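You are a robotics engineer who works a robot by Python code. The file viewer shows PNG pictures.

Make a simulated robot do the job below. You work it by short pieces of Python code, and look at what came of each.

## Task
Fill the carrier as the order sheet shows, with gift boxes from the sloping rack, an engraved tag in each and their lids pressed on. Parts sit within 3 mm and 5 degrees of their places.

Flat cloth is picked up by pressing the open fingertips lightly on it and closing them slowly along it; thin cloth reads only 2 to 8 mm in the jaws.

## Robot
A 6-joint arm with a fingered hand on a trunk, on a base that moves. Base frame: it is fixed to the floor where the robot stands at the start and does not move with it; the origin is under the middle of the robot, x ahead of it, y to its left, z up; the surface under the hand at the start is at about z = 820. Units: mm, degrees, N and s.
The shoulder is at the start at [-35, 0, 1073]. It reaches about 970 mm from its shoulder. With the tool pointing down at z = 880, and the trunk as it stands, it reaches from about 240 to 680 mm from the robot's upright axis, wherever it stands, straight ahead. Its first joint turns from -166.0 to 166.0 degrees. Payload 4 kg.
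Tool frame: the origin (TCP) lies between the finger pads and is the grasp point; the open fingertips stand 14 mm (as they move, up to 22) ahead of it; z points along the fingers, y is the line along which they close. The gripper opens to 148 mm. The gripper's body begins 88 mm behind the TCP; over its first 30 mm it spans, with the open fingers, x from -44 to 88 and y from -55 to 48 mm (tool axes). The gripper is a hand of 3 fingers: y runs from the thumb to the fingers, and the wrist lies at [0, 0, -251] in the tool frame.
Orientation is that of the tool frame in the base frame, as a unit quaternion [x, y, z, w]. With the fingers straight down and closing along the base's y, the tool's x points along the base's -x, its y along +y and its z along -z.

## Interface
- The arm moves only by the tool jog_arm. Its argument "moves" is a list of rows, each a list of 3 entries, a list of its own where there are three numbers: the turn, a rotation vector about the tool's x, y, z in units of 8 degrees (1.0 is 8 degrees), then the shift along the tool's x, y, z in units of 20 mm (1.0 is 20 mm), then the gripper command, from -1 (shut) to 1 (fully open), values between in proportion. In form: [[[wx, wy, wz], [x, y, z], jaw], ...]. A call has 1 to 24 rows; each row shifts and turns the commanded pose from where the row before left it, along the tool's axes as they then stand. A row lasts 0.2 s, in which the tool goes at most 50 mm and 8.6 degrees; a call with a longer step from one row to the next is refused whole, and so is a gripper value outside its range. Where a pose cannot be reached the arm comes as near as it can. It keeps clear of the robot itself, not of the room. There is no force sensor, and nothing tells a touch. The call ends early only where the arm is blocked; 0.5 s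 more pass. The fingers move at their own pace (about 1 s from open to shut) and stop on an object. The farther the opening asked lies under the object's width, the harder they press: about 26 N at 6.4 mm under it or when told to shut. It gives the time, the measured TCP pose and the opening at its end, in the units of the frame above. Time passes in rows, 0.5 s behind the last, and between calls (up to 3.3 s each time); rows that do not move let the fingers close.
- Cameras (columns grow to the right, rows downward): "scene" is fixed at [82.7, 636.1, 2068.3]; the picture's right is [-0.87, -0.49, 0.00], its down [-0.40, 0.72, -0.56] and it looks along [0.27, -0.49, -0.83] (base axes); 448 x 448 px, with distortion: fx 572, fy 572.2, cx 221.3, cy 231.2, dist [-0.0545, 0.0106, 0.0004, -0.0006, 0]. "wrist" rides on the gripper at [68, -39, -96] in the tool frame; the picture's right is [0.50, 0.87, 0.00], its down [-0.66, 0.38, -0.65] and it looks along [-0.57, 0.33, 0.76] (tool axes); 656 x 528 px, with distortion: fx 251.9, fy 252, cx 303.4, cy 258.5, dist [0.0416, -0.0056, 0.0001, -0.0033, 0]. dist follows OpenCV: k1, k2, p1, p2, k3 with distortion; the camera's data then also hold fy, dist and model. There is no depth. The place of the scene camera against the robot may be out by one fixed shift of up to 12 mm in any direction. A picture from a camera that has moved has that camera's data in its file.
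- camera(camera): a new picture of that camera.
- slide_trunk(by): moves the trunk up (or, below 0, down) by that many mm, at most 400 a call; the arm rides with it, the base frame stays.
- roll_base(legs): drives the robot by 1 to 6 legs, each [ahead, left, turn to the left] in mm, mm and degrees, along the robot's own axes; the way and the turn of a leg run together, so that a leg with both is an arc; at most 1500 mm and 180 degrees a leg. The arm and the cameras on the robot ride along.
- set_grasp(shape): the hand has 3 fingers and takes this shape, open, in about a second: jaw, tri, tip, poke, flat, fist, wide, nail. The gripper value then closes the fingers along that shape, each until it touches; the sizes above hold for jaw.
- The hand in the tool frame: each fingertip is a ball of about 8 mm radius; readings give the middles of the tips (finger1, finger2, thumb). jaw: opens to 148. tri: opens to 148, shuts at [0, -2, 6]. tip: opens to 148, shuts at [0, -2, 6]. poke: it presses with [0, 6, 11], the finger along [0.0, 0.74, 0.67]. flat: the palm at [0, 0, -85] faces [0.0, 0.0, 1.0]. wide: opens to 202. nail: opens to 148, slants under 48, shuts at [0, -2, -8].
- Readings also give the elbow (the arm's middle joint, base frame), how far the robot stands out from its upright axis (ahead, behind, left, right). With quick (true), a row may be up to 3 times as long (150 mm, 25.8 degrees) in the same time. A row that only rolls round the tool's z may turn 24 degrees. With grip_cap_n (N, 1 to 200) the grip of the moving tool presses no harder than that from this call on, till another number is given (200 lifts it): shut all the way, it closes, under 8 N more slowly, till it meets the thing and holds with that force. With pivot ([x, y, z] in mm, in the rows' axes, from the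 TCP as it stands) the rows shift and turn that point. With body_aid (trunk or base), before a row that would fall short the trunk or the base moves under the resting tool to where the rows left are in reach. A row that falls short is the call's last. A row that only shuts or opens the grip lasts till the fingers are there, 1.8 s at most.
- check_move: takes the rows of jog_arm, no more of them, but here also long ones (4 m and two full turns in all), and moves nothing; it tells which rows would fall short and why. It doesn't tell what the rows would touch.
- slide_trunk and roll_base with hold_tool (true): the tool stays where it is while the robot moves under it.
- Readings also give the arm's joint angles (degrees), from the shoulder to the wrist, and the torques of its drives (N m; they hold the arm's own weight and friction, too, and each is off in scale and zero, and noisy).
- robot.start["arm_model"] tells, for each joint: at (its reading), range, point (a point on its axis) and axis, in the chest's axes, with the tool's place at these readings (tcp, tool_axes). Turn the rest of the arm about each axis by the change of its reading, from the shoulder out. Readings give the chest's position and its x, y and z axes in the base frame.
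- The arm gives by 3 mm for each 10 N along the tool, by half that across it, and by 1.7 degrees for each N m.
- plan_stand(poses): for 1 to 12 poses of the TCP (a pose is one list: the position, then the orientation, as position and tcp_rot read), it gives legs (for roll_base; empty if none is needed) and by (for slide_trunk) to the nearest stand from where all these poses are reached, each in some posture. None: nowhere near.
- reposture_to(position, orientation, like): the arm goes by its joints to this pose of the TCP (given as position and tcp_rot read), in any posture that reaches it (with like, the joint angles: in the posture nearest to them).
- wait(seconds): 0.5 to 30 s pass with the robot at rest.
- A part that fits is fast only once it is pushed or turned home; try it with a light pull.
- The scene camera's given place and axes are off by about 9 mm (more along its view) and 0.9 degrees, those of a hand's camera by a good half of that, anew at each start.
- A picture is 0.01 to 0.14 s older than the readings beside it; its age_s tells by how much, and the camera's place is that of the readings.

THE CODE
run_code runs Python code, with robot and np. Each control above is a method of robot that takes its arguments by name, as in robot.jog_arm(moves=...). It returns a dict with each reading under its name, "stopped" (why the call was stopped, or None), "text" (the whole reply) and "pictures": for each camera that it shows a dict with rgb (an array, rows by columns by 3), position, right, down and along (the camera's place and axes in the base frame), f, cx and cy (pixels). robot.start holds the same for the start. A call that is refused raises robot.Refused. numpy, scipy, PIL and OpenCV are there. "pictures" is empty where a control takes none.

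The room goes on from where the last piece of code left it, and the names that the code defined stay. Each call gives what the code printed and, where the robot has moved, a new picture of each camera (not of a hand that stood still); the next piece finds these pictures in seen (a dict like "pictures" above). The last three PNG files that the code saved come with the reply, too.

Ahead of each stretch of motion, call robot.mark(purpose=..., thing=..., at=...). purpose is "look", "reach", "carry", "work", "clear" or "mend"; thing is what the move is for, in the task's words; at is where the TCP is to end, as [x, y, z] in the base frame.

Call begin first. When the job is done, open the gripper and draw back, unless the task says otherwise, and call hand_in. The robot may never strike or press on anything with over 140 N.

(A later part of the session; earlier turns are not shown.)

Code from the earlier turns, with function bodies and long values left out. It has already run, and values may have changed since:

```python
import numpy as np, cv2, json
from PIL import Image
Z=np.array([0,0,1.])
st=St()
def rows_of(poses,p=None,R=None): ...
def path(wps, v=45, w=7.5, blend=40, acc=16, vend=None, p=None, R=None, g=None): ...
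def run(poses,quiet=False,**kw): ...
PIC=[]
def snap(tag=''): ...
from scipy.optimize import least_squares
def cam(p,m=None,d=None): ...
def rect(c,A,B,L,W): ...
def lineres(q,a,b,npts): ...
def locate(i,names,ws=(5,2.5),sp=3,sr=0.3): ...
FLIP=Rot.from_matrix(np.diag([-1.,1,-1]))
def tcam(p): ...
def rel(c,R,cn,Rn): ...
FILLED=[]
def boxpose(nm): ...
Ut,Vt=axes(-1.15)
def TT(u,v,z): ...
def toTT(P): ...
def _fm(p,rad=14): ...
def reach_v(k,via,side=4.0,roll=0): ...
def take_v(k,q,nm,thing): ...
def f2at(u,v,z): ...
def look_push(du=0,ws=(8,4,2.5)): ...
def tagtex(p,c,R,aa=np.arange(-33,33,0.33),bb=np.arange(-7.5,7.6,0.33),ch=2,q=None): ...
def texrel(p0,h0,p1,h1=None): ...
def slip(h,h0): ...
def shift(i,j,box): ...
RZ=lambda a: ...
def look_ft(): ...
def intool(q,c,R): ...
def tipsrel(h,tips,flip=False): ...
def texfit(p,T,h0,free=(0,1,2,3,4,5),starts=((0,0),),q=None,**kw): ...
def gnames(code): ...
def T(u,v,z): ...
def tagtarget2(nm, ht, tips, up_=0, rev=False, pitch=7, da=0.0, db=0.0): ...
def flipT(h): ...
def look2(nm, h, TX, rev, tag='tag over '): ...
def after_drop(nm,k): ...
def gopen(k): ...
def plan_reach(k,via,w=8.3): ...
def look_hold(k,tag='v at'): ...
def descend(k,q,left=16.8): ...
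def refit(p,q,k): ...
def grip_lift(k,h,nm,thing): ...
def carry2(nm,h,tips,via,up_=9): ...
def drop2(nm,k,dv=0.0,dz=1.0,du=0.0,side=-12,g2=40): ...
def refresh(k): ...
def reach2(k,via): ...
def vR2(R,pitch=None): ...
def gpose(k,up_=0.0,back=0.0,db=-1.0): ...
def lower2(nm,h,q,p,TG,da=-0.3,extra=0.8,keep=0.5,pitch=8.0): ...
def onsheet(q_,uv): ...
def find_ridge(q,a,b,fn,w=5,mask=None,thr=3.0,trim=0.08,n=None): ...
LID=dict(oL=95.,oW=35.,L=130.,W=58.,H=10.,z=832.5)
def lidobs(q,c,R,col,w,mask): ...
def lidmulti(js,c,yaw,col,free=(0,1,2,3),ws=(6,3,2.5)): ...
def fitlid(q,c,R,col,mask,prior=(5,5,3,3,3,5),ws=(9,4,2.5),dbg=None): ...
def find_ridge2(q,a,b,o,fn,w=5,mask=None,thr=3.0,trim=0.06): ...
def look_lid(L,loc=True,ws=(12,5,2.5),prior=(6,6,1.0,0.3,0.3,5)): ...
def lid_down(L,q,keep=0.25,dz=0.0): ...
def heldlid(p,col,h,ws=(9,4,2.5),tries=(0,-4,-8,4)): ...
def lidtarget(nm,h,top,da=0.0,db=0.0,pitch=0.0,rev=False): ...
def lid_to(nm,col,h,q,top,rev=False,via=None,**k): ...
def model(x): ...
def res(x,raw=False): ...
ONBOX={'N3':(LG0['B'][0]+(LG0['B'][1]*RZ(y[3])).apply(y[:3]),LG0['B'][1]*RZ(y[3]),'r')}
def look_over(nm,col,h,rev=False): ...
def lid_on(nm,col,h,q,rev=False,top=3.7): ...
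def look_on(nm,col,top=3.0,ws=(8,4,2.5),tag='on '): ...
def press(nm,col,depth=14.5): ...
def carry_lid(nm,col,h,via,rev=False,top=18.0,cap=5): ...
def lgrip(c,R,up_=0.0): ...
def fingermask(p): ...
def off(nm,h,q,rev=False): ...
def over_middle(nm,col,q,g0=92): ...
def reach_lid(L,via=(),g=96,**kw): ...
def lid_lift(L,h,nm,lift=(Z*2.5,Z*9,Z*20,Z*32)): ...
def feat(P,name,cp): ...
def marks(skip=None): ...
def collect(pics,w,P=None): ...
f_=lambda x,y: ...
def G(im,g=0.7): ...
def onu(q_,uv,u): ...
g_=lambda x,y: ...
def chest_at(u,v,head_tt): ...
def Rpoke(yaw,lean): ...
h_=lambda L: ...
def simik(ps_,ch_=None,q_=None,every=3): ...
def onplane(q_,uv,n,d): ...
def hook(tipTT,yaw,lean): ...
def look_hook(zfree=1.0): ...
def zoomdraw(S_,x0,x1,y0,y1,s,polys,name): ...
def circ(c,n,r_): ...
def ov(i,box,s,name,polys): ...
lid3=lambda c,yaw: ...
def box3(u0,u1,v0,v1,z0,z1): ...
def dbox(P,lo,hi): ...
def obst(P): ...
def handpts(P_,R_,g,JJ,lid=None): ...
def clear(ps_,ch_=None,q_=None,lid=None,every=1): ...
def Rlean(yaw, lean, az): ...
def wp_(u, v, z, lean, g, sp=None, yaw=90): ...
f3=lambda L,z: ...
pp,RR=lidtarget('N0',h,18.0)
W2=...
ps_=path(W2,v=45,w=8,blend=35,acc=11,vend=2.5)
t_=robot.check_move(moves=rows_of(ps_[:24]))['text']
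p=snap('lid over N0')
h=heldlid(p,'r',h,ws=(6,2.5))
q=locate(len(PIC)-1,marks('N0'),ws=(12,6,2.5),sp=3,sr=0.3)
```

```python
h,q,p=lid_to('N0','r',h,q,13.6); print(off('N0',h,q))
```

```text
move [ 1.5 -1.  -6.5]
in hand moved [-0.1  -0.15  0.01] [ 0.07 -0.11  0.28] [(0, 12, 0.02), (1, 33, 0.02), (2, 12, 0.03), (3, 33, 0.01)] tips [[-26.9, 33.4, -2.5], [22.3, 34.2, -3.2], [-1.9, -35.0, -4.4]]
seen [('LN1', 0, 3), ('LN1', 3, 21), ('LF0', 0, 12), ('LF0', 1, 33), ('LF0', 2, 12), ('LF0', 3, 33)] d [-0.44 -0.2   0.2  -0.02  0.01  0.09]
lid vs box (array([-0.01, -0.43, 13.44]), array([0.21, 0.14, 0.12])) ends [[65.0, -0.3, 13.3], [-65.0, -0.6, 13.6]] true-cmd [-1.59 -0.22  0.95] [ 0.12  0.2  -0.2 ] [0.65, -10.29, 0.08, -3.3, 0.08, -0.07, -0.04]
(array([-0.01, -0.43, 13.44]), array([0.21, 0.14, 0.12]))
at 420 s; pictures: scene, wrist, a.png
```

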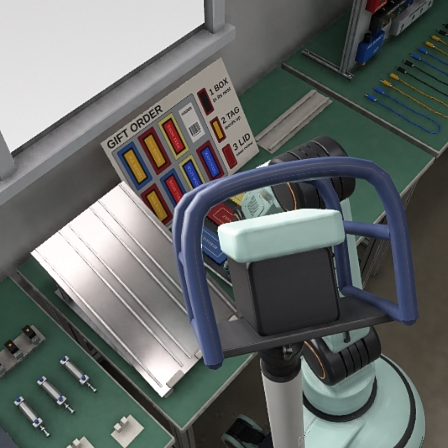

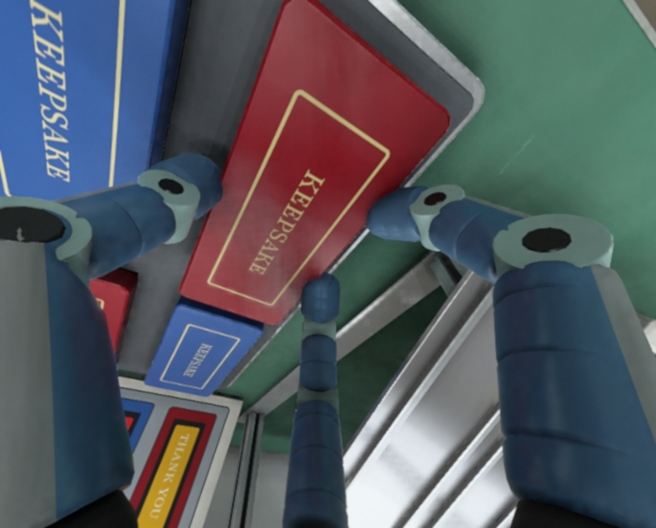

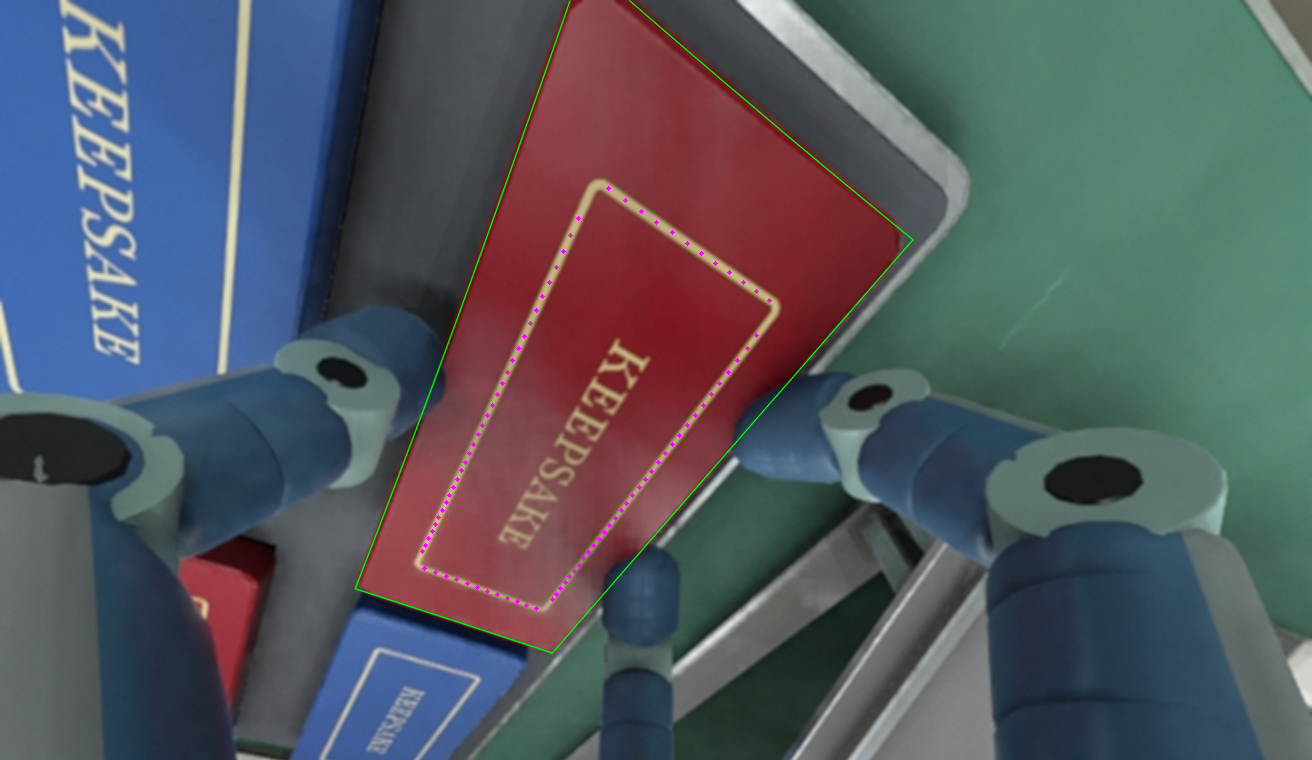

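```python
h,q,p=lid_on('N0','r',h,q,top=3.8)
```

```text
move [ 0.   0.4 -9.7]
[[24.9, 20.0, 3.7], [-24.3, 20.9, 4.1], [-0.2, -48.3, 6.4]]
in hand moved [-0.09 -0.15  0.21] [-0.21 -0.2   0.25] [(0, 12, 0.03), (1, 33, 0.02), (2, 12, 0.02), (3, 33, 0.01)] tips [[-26.7, 33.7, -2.5], [22.5, 34.3, -3.3], [-2.0, -34.8, -4.7]]
seen [('LN1', 3, 21), ('LF0', 0, 12), ('LF0', 1, 33), ('LF0', 2, 12), ('LF0', 3, 33)] d [-0.07 -0.12 -0.14 -0.    0.02  0.02]
lid vs box (array([-0.11,  0.34,  3.75]), array([-0.04, -0.1 ,  0.4 ])) ends [[64.9, 0.8, 3.9], [-65.1, -0.1, 3.6]] true-cmd [-1.64  0.26  0.73] [ 0.32  0.26 -0.05] [0.2, -10.57, 0.28, -2.78, -0.05, 0.1, 0.06]
at 421 s; pictures: scene, wrist, a.png
```

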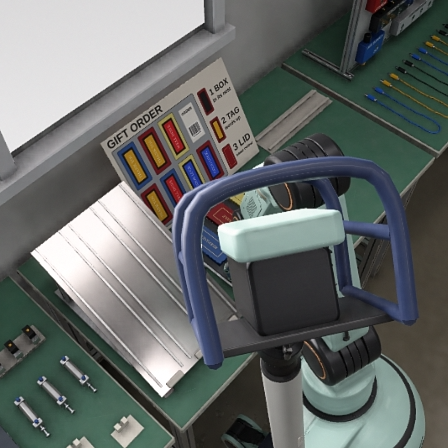

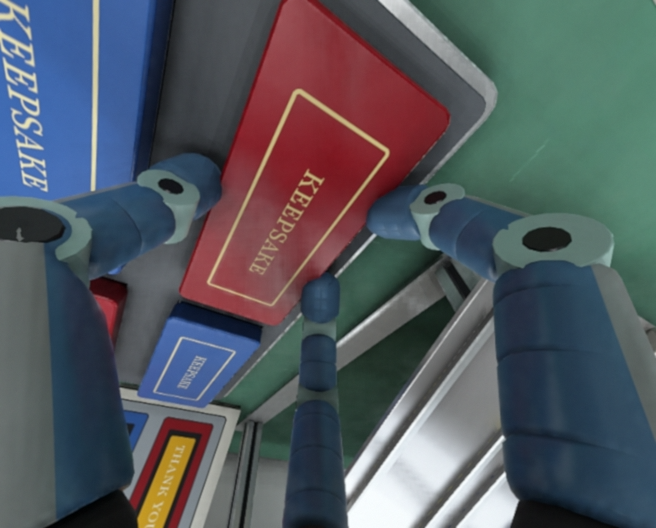

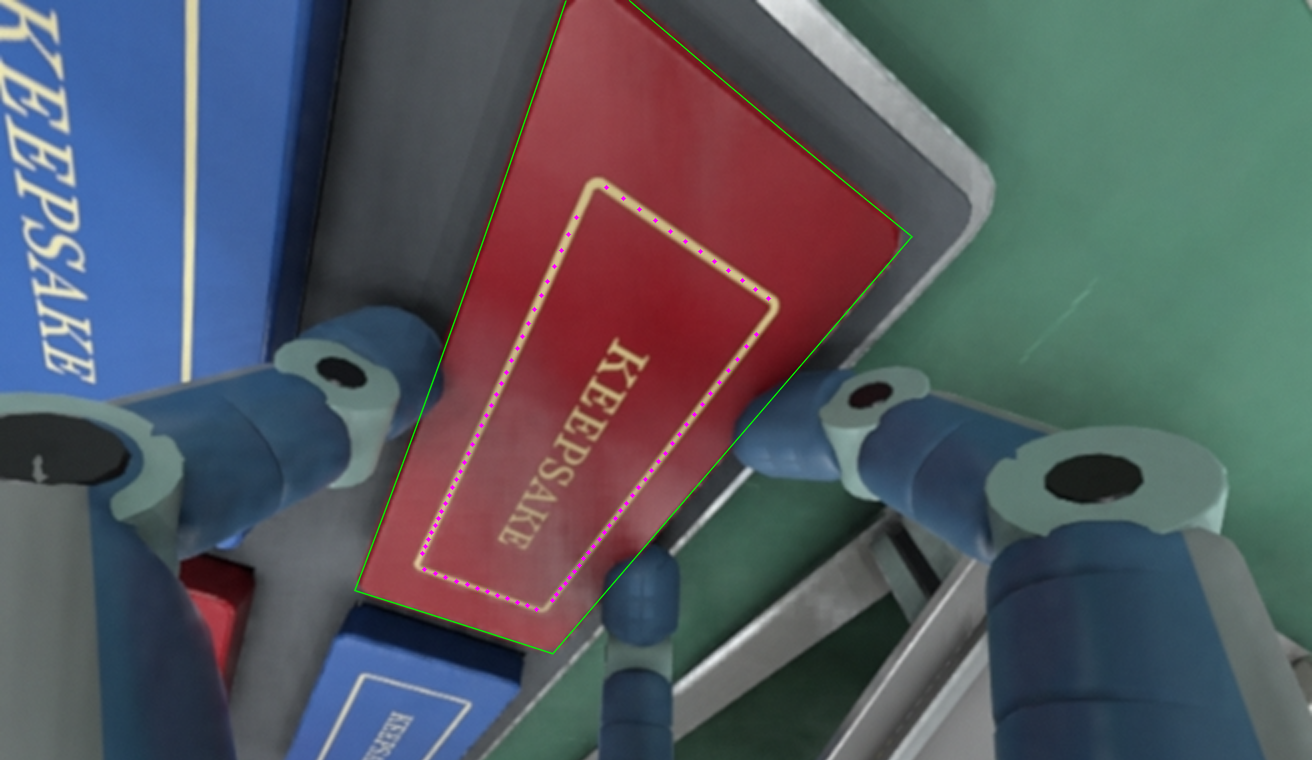

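```python
p,q=over_middle('N0','r',q,g0=92)
```

```text
N0 lid vs box (array([-0.24, -0.3 ,  3.12]), array([-0.17, -0.01,  0.43])) [(0, 6, 0.03), (1, 14, 0.02), (2, 12, 0.01), (3, 6, 0.01)] TCP over lid [ 0.3 -0.3 16.9] true-cmd [-1.5 -0.3  0.4] [0.12, -10.15, 0.05, -3.36, -0.05, -0.07, 0.04]
at 424 s; pictures: scene, wrist, a.png
```

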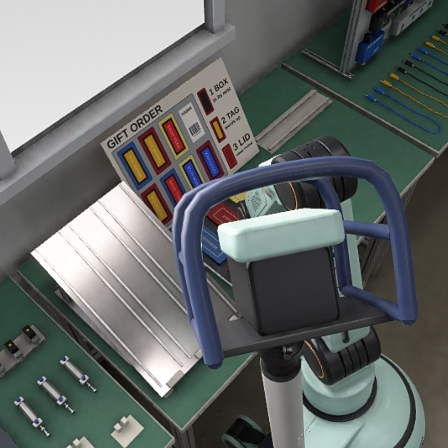

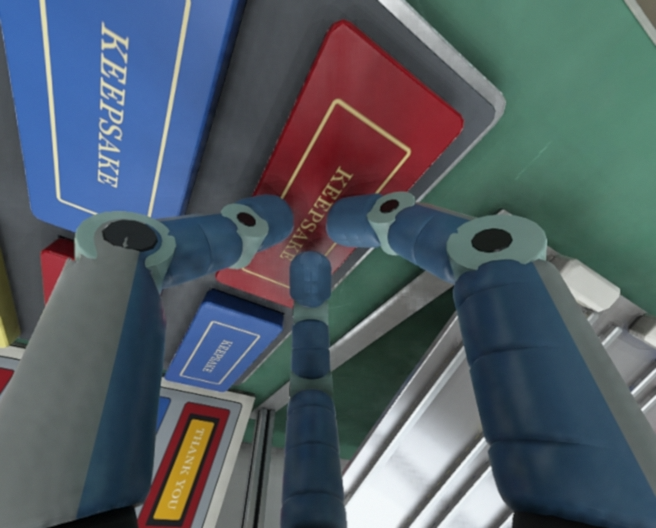

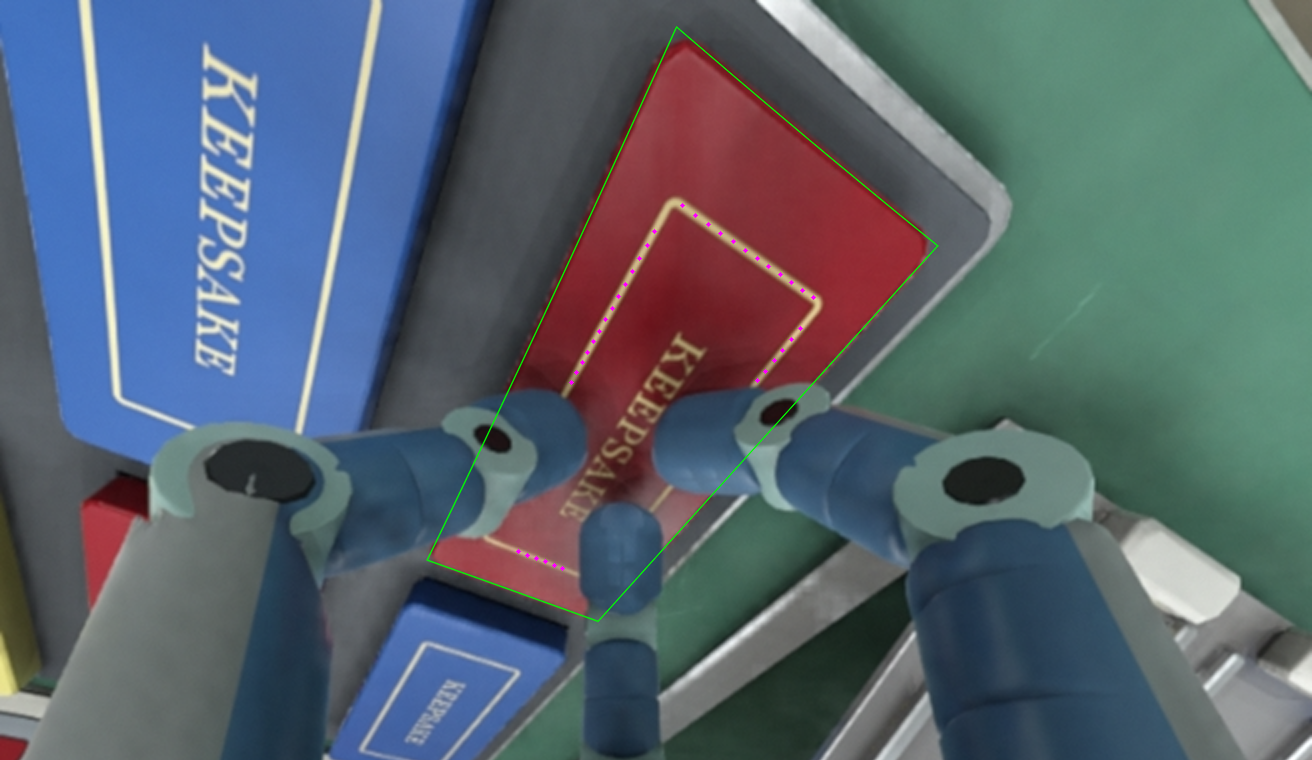

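```python
p,q=press('N0','r',16)
```

```text
N0 lid vs box (array([-0.23, -0.34,  2.87]), array([-0.18, -0.01,  0.45])) [(0, 6, 0.03), (1, 13, 0.03), (2, 12, 0.02), (3, 5, 0.03)] TCP over lid [ 0.8 -0.7 10.9] true-cmd [-1.  -0.8 10.1] [-0.92, -3.84, 0.16, 0.51, 0.22, 0.43, 0.04]
torque change [-1.   6.3  0.1  3.9  0.3  0.5  0. ] [[13.8, 8.3, 2.1], [-13.5, 7.4, 2.6], [0.0, -17.2, 2.4]]
N0 lid vs box (array([-0.25, -0.2 ,  3.19]), array([-0.11, -0.02,  0.41])) [(0, 8, 0.03), (1, 14, 0.02), (2, 12, 0.03), (3, 9, 0.02)] TCP over lid [ 0.3 -0.3 18.3] true-cmd [-1.6 -0.2  0.8] [0.58, -9.48, 0.1, -3.94, 0.06, 0.0, 0.0]
at 427 s; pictures: scene, wrist, a.png
```

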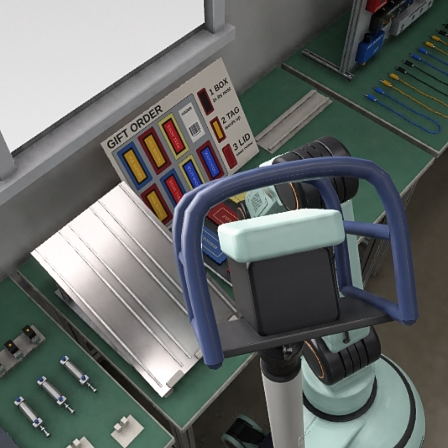

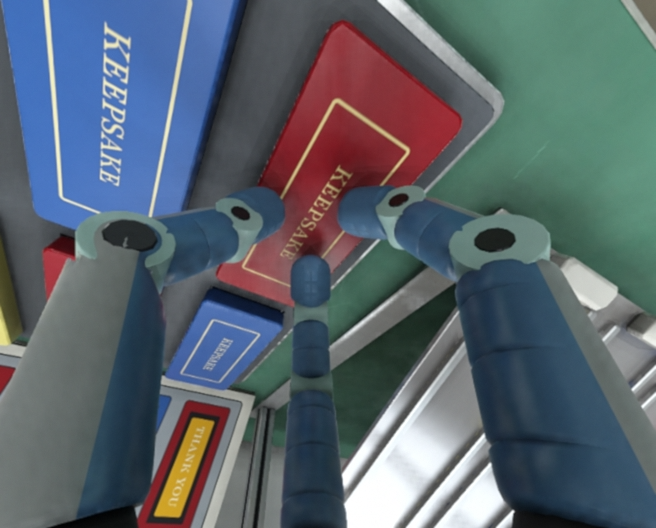

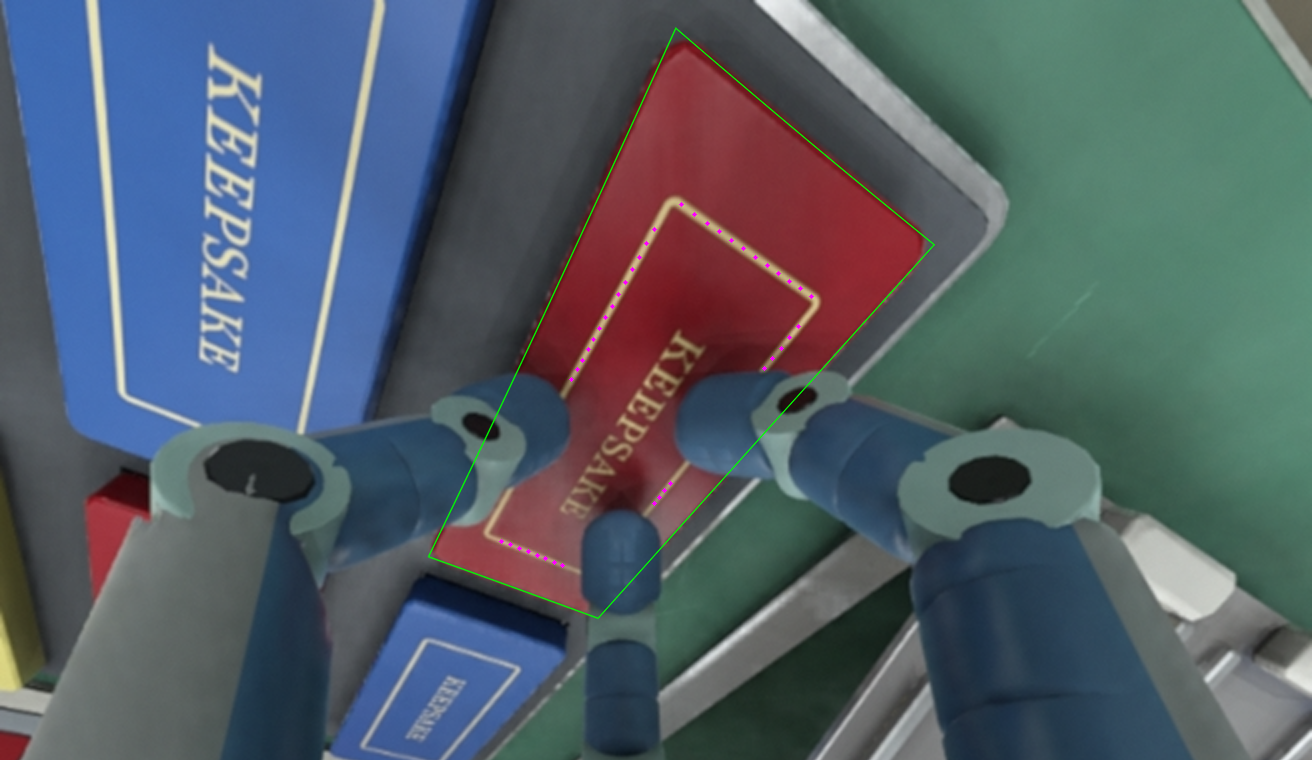

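```python
COL={'N3':'r','F2':'y','N2':'y','N1':'b','F0':'b','F1':'r','N0':'r'}
for j,pj in enumerate(PIC):
    t=pj['tag']
    if t.startswith('on ') or t.startswith('lid over '):
        nm=t.split()[-1]; qj=cam(pj); c,R=boxpose(nm)
        for top in (3.5,13.5,18):
            try: cw,Rw,info=fitlid(qj,c+Z*top,R,COL[nm],_fm(pj,12),prior=(4,4,3,2,2,4),ws=(8,4,2.5))
            except Exception as e: continue
            if len(info)>=3 and max(e for _,_,e in info)<0.1: break
        d,a=rel(cw,Rw,c,R); q0_=cam(pj,None,np.zeros(6))
        if d[2]<8: print(j,t,d,a,'d',pj.get('d',np.zeros(6))[:3].round(1),'true-cmd z',round((qj['t']-pj['cp'])[2],1),'kin z',round(d[2]-(qj['t']-q0_['t'])[2],2),'tips',[round(x[2],1) for x in pj['tips']])
```

```text
145 lid over N3 [-0.45 -0.64  4.13] [-0.47 -0.    0.42] d [0.  0.9 0.3] true-cmd z -0.5 kin z 3.87 tips [np.float64(6.4), np.float64(4.3), np.float64(6.0)]
146 on N3 [-0.74 -0.44  4.  ] [-0.27 -0.14  0.13] d [ 0.2 -0.1 -0.3] true-cmd z -0.8 kin z 4.27 tips [np.float64(5.9), np.float64(5.5), np.float64(6.0)]
147 on N3 [-0.34 -0.43  2.62] [-0.1 -0.2  0.1] d [-0.1 -0.3  0.5] true-cmd z 4.1 kin z 2.14 tips [np.float64(5.0), np.float64(4.9), np.float64(6.0)]
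148 on N3 [-0.29 -0.44  2.48] [-0.   -0.17  0.07] d [-0.1 -0.2  0.4] true-cmd z 9.3 kin z 2.04 tips [np.float64(6.2), np.float64(4.8), np.float64(6.0)]
149 on N3 [-0.28 -0.5   2.94] [-0.1   0.05  0.12] d [-0.4  0.9  0.1] true-cmd z -0.6 kin z 2.84 tips [np.float64(5.7), np.float64(6.0), np.float64(6.5)]
158 lid over F2 [0.47 0.61 4.75] [ 0.01  1.44 -0.23] d [-0.4 -0.  -0.4] true-cmd z -0.4 kin z 5.16 tips [np.float64(5.6), np.float64(6.3), np.float64(5.0)]
159 on F2 [0.03 0.47 4.33] [-0.31  0.02 -0.55] d [-0.2 -0.4 -0.9] true-cmd z -0.7 kin z 5.28 tips [np.float64(1.1), np.float64(1.3), np.float64(1.8)]
160 on F2 [-0.18  0.16  2.94] [-0.3   0.03 -0.55] d [-0.3 -0.2  0.2] true-cmd z 9.8 kin z 2.72 tips [np.float64(5.2), np.float64(4.1), np.float64(5.2)]
161 on F2 [-0.15  0.18  3.15] [-0.21  0.04 -0.53] d [-0.7 -0.5  0.2] true-cmd z -1.5 kin z 2.99 tips [np.float64(6.7), np.float64(6.1), np.float64(5.7)]
175 lid over N2 [ 0.33 -0.29  3.84] [ 0.09  0.25 -0.11] d [0.4 0.2 0.3] true-cmd z -1.3 kin z 3.57 tips [np.float64(4.7), np.float64(5.1), np.float64(5.4)]
176 on N2 [-0.21 -0.58  3.92] [-0.1  -0.2   0.12] d [-0.4  0.4  0. ] true-cmd z -1.2 kin z 3.89 tips [np.float64(4.7), np.float64(5.2), np.float64(5.2)]
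177 on N2 [ 0.   -0.21  2.6 ] [-0.06 -0.11  0.17] d [-0.   0.7  0.4] true-cmd z 8.9 kin z 2.22 tips [np.float64(5.1), np.float64(5.3), np.float64(5.5)]
178 on N2 [ 0.08 -0.25  2.91] [-0.24 -0.12  0.21] d [ 0.4  0.2 -0. ] true-cmd z -1.4 kin z 2.95 tips [np.float64(6.1), np.float64(7.4), np.float64(6.8)]
185 lid over N1 [0.07 0.35 4.59] [0.04 0.24 0.08] d [ 0.6 -0.1 -0.2] true-cmd z -1.8 kin z 4.78 tips [np.float64(4.9), np.float64(5.2), np.float64(6.7)]
186 on N1 [-0.19 -0.52  3.94] [-0.19 -0.16  0.08] d [ 0.  -0.9 -0.4] true-cmd z -1.4 kin z 4.3 tips [np.float64(4.6), np.float64(6.2), np.float64(5.2)]
187 on N1 [-0.11 -0.13  2.8 ] [-0.35 -0.04  0.08] d [-0.5 -0.3  0.7] true-cmd z 4.5 kin z 2.09 tips [np.float64(1.8), np.float64(1.5), np.float64(0.3)]
188 on N1 [-0.05 -0.07  2.76] [-0.17 -0.15  0.1 ] d [ 0.3  0.6 -0.1] true-cmd z -1.7 kin z 2.84 tips [np.float64(6.0), np.float64(4.4), np.float64(5.5)]
196 lid over F0 [ 0.2  -0.75  4.34] [ 0.14  0.43 -0.23] d [ 0.3 -0.6  0.1] true-cmd z -1.5 kin z 4.21 tips [np.float64(4.0), np.float64(4.3), np.float64(6.0)]
197 on F0 [ 0.21 -1.05  4.18] [-0.05 -0.13 -0.26] d [-0.2  0.   0.9] true-cmd z -1.5 kin z 3.23 tips [np.float64(5.9), np.float64(5.8), np.float64(5.9)]
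198 on F0 [ 0.14 -0.65  2.75] [ 0.02 -0.17 -0.21] d [-0.4  0.3  0.2] true-cmd z 9.7 kin z 2.55 tips [np.float64(5.0), np.float64(4.5), np.float64(5.1)]
199 on F0 [ 0.14 -0.59  3.03] [-0.06 -0.12 -0.23] d [0.1 0.1 0. ] true-cmd z -1.5 kin z 3.01 tips [np.float64(6.8), np.float64(5.7), np.float64(6.0)]
213 lid over F1 [-0.11 -0.42  4.23] [ 0.22  0.24 -0.2 ] d [-0.6 -0.4  0.9] true-cmd z -0.6 kin z 3.36 tips [np.float64(3.9), np.float64(4.1), np.float64(5.4)]
214 on F1 [-0.11 -0.61  4.4 ] [-0.1  -0.09 -0.29] d [-0.2  0.3  0.5] true-cmd z -1.1 kin z 3.93 tips [np.float64(2.0), np.float64(2.1), np.float64(3.6)]
215 on F1 [-0.29 -0.28  3.08] [-0.2   0.04 -0.2 ] d [-0.4 -0.3  0.2] true-cmd z 9.6 kin z 2.84 tips [np.float64(4.8), np.float64(5.3), np.float64(4.3)]
216 on F1 [-0.43 -0.21  3.34] [-0.19  0.06 -0.18] d [ 0.6 -0.1  0.9] true-cmd z -1.3 kin z 2.4 tips [np.float64(5.9), np.float64(5.8), np.float64(7.1)]
227 lid over N0 [-0.11  0.34  3.75] [-0.04 -0.1   0.4 ] d [-0.1 -0.1 -0.1] true-cmd z 0.7 kin z 3.89 tips [np.float64(3.7), np.float64(4.1), np.float64(6.4)]
228 on N0 [-0.24 -0.3   3.11] [-0.13 -0.02  0.43] d [-1.3 -0.1  0.6] true-cmd z 0.4 kin z 2.5 tips [np.float64(2.3), np.float64(2.3), np.float64(2.8)]
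229 on N0 [-0.23 -0.34  2.88] [-0.21  0.    0.45] d [ 0.3 -0.4  0.6] true-cmd z 10.1 kin z 2.26 tips [np.float64(2.1), np.float64(2.6), np.float64(2.4)]
230 on N0 [-0.25 -0.2   3.2 ] [-0.13 -0.01  0.41] d [-0.1 -0.4 -0.2] true-cmd z 0.8 kin z 3.41 tips [np.float64(6.5), np.float64(5.6), np.float64(6.1)]
at 427 s; pictures: none, as the robot has not moved
```

```python
fin=TT(335,-35,1000); robot.mark(purpose='clear',thing='red lid',at=fin.round().tolist())
ps_=path([(st.p+Z*40-Vt*6,Rpoke(0,0),70),(fin,Rpoke(0,0),148)],v=35,blend=25); clear(ps_,every=2)
t_=robot.check_move(moves=rows_of(ps_))['text']; assert t_.startswith('every row'),t_
run(ps_); p=snap('final'); p['filled']=list(FILLED); Image.fromarray(cv2.resize(G(p['rgb'],0.85),None,fx=2,fy=2,interpolation=cv2.INTER_CUBIC)).save('b.png')
```

```text
0 [338.  66. 879.] J4 141 J7 -117 0.0 []
2 [338.  38. 930.] J4 137 J7 -123 0.0 []
4 [336. -10. 976.] J4 130 J7 -131 0.0 []
6 [ 335.  -35. 1000.] J4 126 J7 -135 0.0 []
t 428.4 stop None uvz [ 332.6  -40.9 1000.2] err [-1.4  1.2  0.2] [ 0.13  0.1  -0.02] w 139.7 tips [[71.5, 41.3, 5.8], [-71.4, 41.3, 6.1], [0.1, -78.1, 6.5]] q [40.1, -3.7, 0.0, 126.0, 8.0, 50.7, -134.6] tq [0.29, -8.94, 0.18, -6.05, -0.05, -0.03, 0.07]
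at 428 s; pictures: scene, wrist, b.png
```

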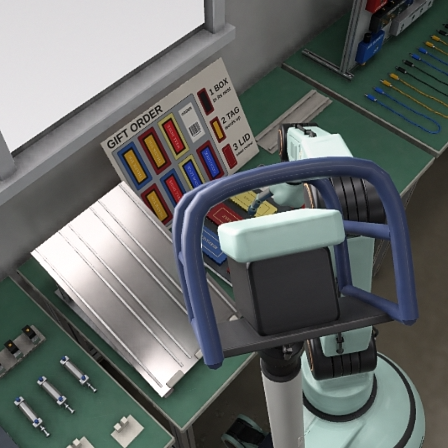

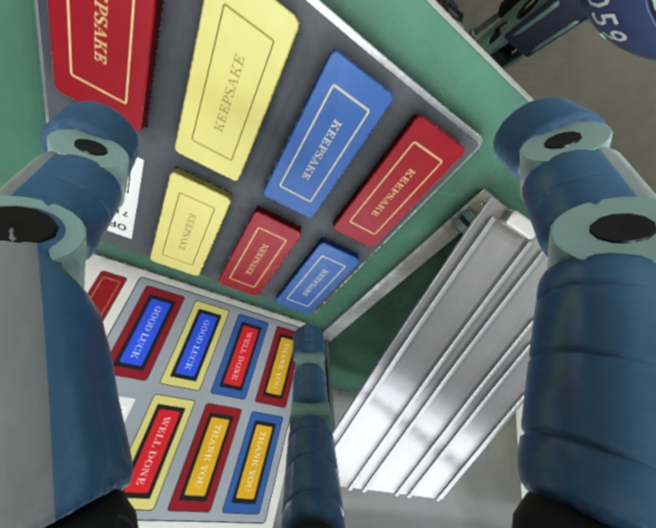

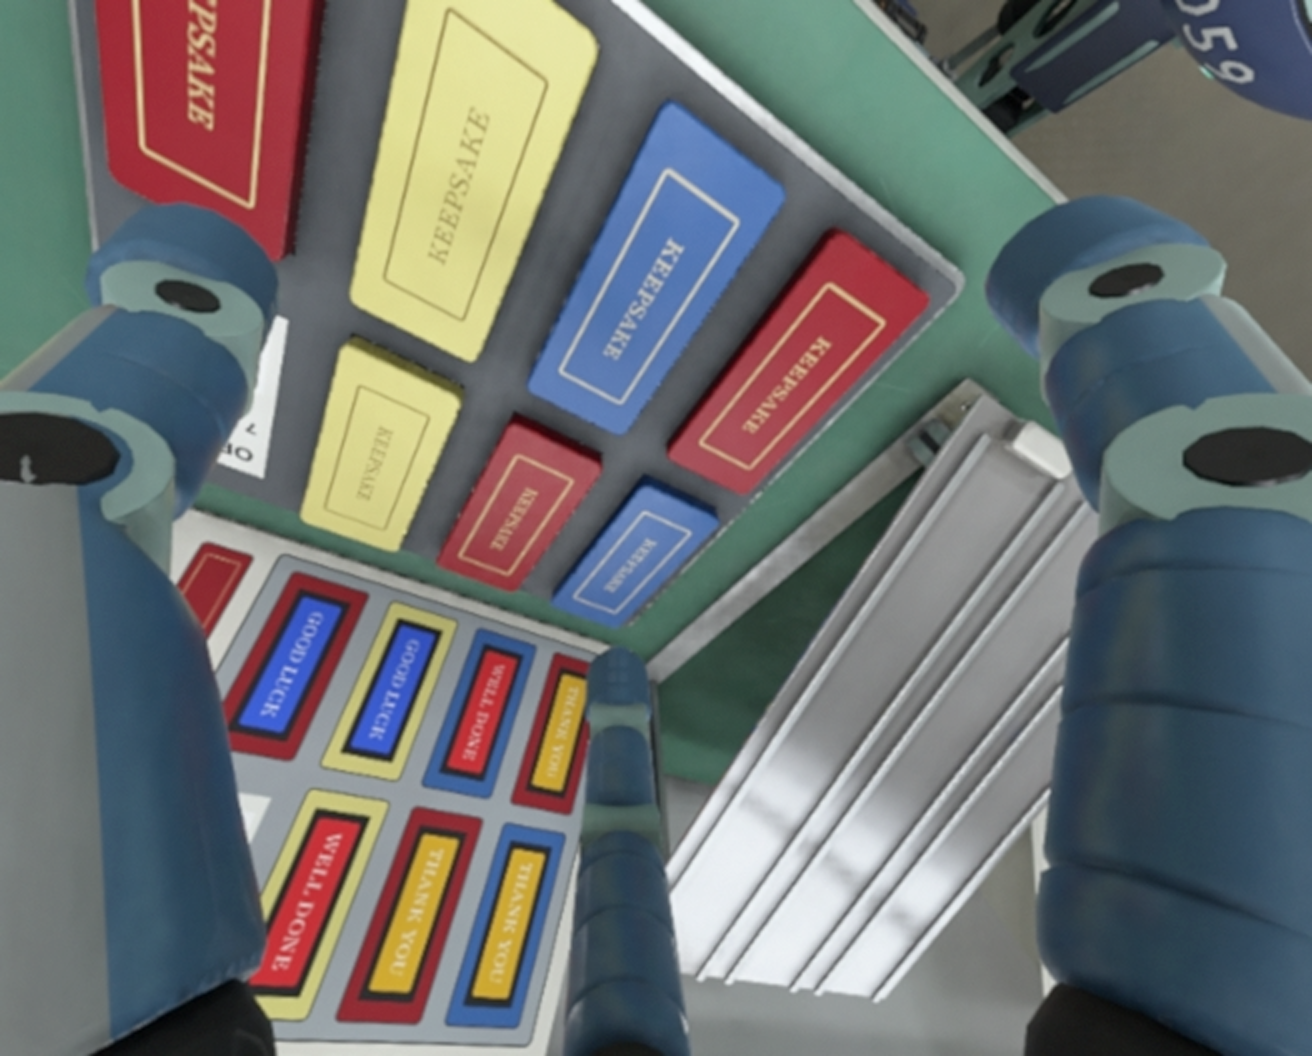

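```python
names=['F0','F1','F2','N0','N1','N2','N3']; jf=len(PIC)-1
locate(jf,['L'+n for n in names],ws=(8,4,2.5),sp=2,sr=0.3)
onfrom={'N3':149,'F2':161,'N2':178,'N1':188,'F0':199,'F1':216,'N0':230}
js=[149,161,178,188,199,216,224,225,226,227,230,jf]; js=[j for j in js if 'd' in PIC[j]]
OB=[]
for j in js:
    qj=cam(PIC[j])
    for n in names:
        if j<onfrom[n]: continue
        cw,Rw,col=ONBOX[n]
        if 'held' in PIC[j] and PIC[j]['tag'].startswith('lid over'):
            ob=[(o[2],o[3],None) for o in collect({j:['L'+n]},2.5)]
        else: ob=lidobs(qj,cw,Rw,col,2.5,_fm(PIC[j],12))
        for e,n_,_ in ob:
            if len(n_)>=4: OB.append((j,n,e,n_))
def fj(x,raw=False):
    Lx=x[:28].reshape(7,4); D=x[28:].reshape(-1,6); Q={j:cam(PIC[j],None,D[k]) for k,j in enumerate(js)}; E={}
    for k,n in enumerate(names):
        c,R=boxpose(n); M=(R*RZ(Lx[k,3])).as_matrix(); Mw=ONBOX[n][1].as_matrix(); s_=np.sign(M[:,0]@Mw[:,0]); E[n]=rect(c+R.apply(Lx[k,:3]),M[:,0]*s_,M[:,1]*s_,LID['oL'],LID['oW'])
    r_=[lineres(Q[j],E[n][e][0],E[n][e][1],n_) for j,n,e,n_ in OB]
    if raw: return r_
    return np.concatenate([np.sign(v)*np.sqrt(np.log1p((v/0.3)**2))*np.sqrt(6/len(v)) for v in r_]+[((Lx-[0,0,3,0])/[1.5,1.5,5,2]).ravel(),(D/[1.2,1.2,1.2,.2,.2,.2]).ravel()])
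x0=np.r_[np.tile([0,0,3,0.],7),np.concatenate([PIC[j]['d'] for j in js])]; s=least_squares(fj,x0)
for n,v in zip(names,s.x[:28].reshape(7,4)): print(n,v.round(2),'edges',sum(1 for o in OB if o[1]==n))
print('rms px',np.sqrt(np.mean(np.concatenate(fj(s.x,True))**2)).round(2),js)
print(st.last['text'])
```

```text
F0 [-0.05 -0.74  3.12 -0.39] edges 28
F1 [-0.45 -0.27  2.96 -0.13] edges 9
F2 [-0.27  0.23  2.79 -0.37] edges 14
N0 [-0.11 -0.11  3.24  0.33] edges 8
N1 [-0.14  0.13  3.02  0.05] edges 16
N2 [0.05 0.05 2.84 0.17] edges 11
N3 [-0.12 -0.26  2.48  0.13] edges 10
rms px 0.11 [149, 161, 178, 188, 199, 216, 225, 226, 227, 230, 231]
t: 428.4
position: [315.9, -111.9, 1000.2]
tcp_rot: [0.119, 0.993, 0.001, -0.001]
grip_width: 139.7
shape: jaw
fingertips: [[71.5, 41.3, 5.8], [-71.4, 41.3, 6.1], [0.1, -78.1, 6.5]]
joint angles: [40.1, -3.7, 0.0, 126.0, 8.0, 50.7, -134.6]
joint torques: [0.29, -8.94, 0.18, -6.05, -0.05, -0.03, 0.07]
elbow: [158.5, 133.6, 1439.4]
joints allow a turn about the tool's z of: [300.0, -30.0]
trunk travel left (down, up): [-225.0, 92.0]
robot x, y, heading: [125.1, 146.5, -13.7]
stands out: [331.0, 302.0, 356.0, 299.0]
chest position: [61.1, 163.6, 1077.4]
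chest axes: [[0.9584, -0.2302, -0.1686], [0.2336, 0.9723, 0.0], [0.164, -0.0394, 0.9857]]
at 428 s; pictures: none, as the robot has not moved
```

Request:
hand_in()

```text
Handed in.
```

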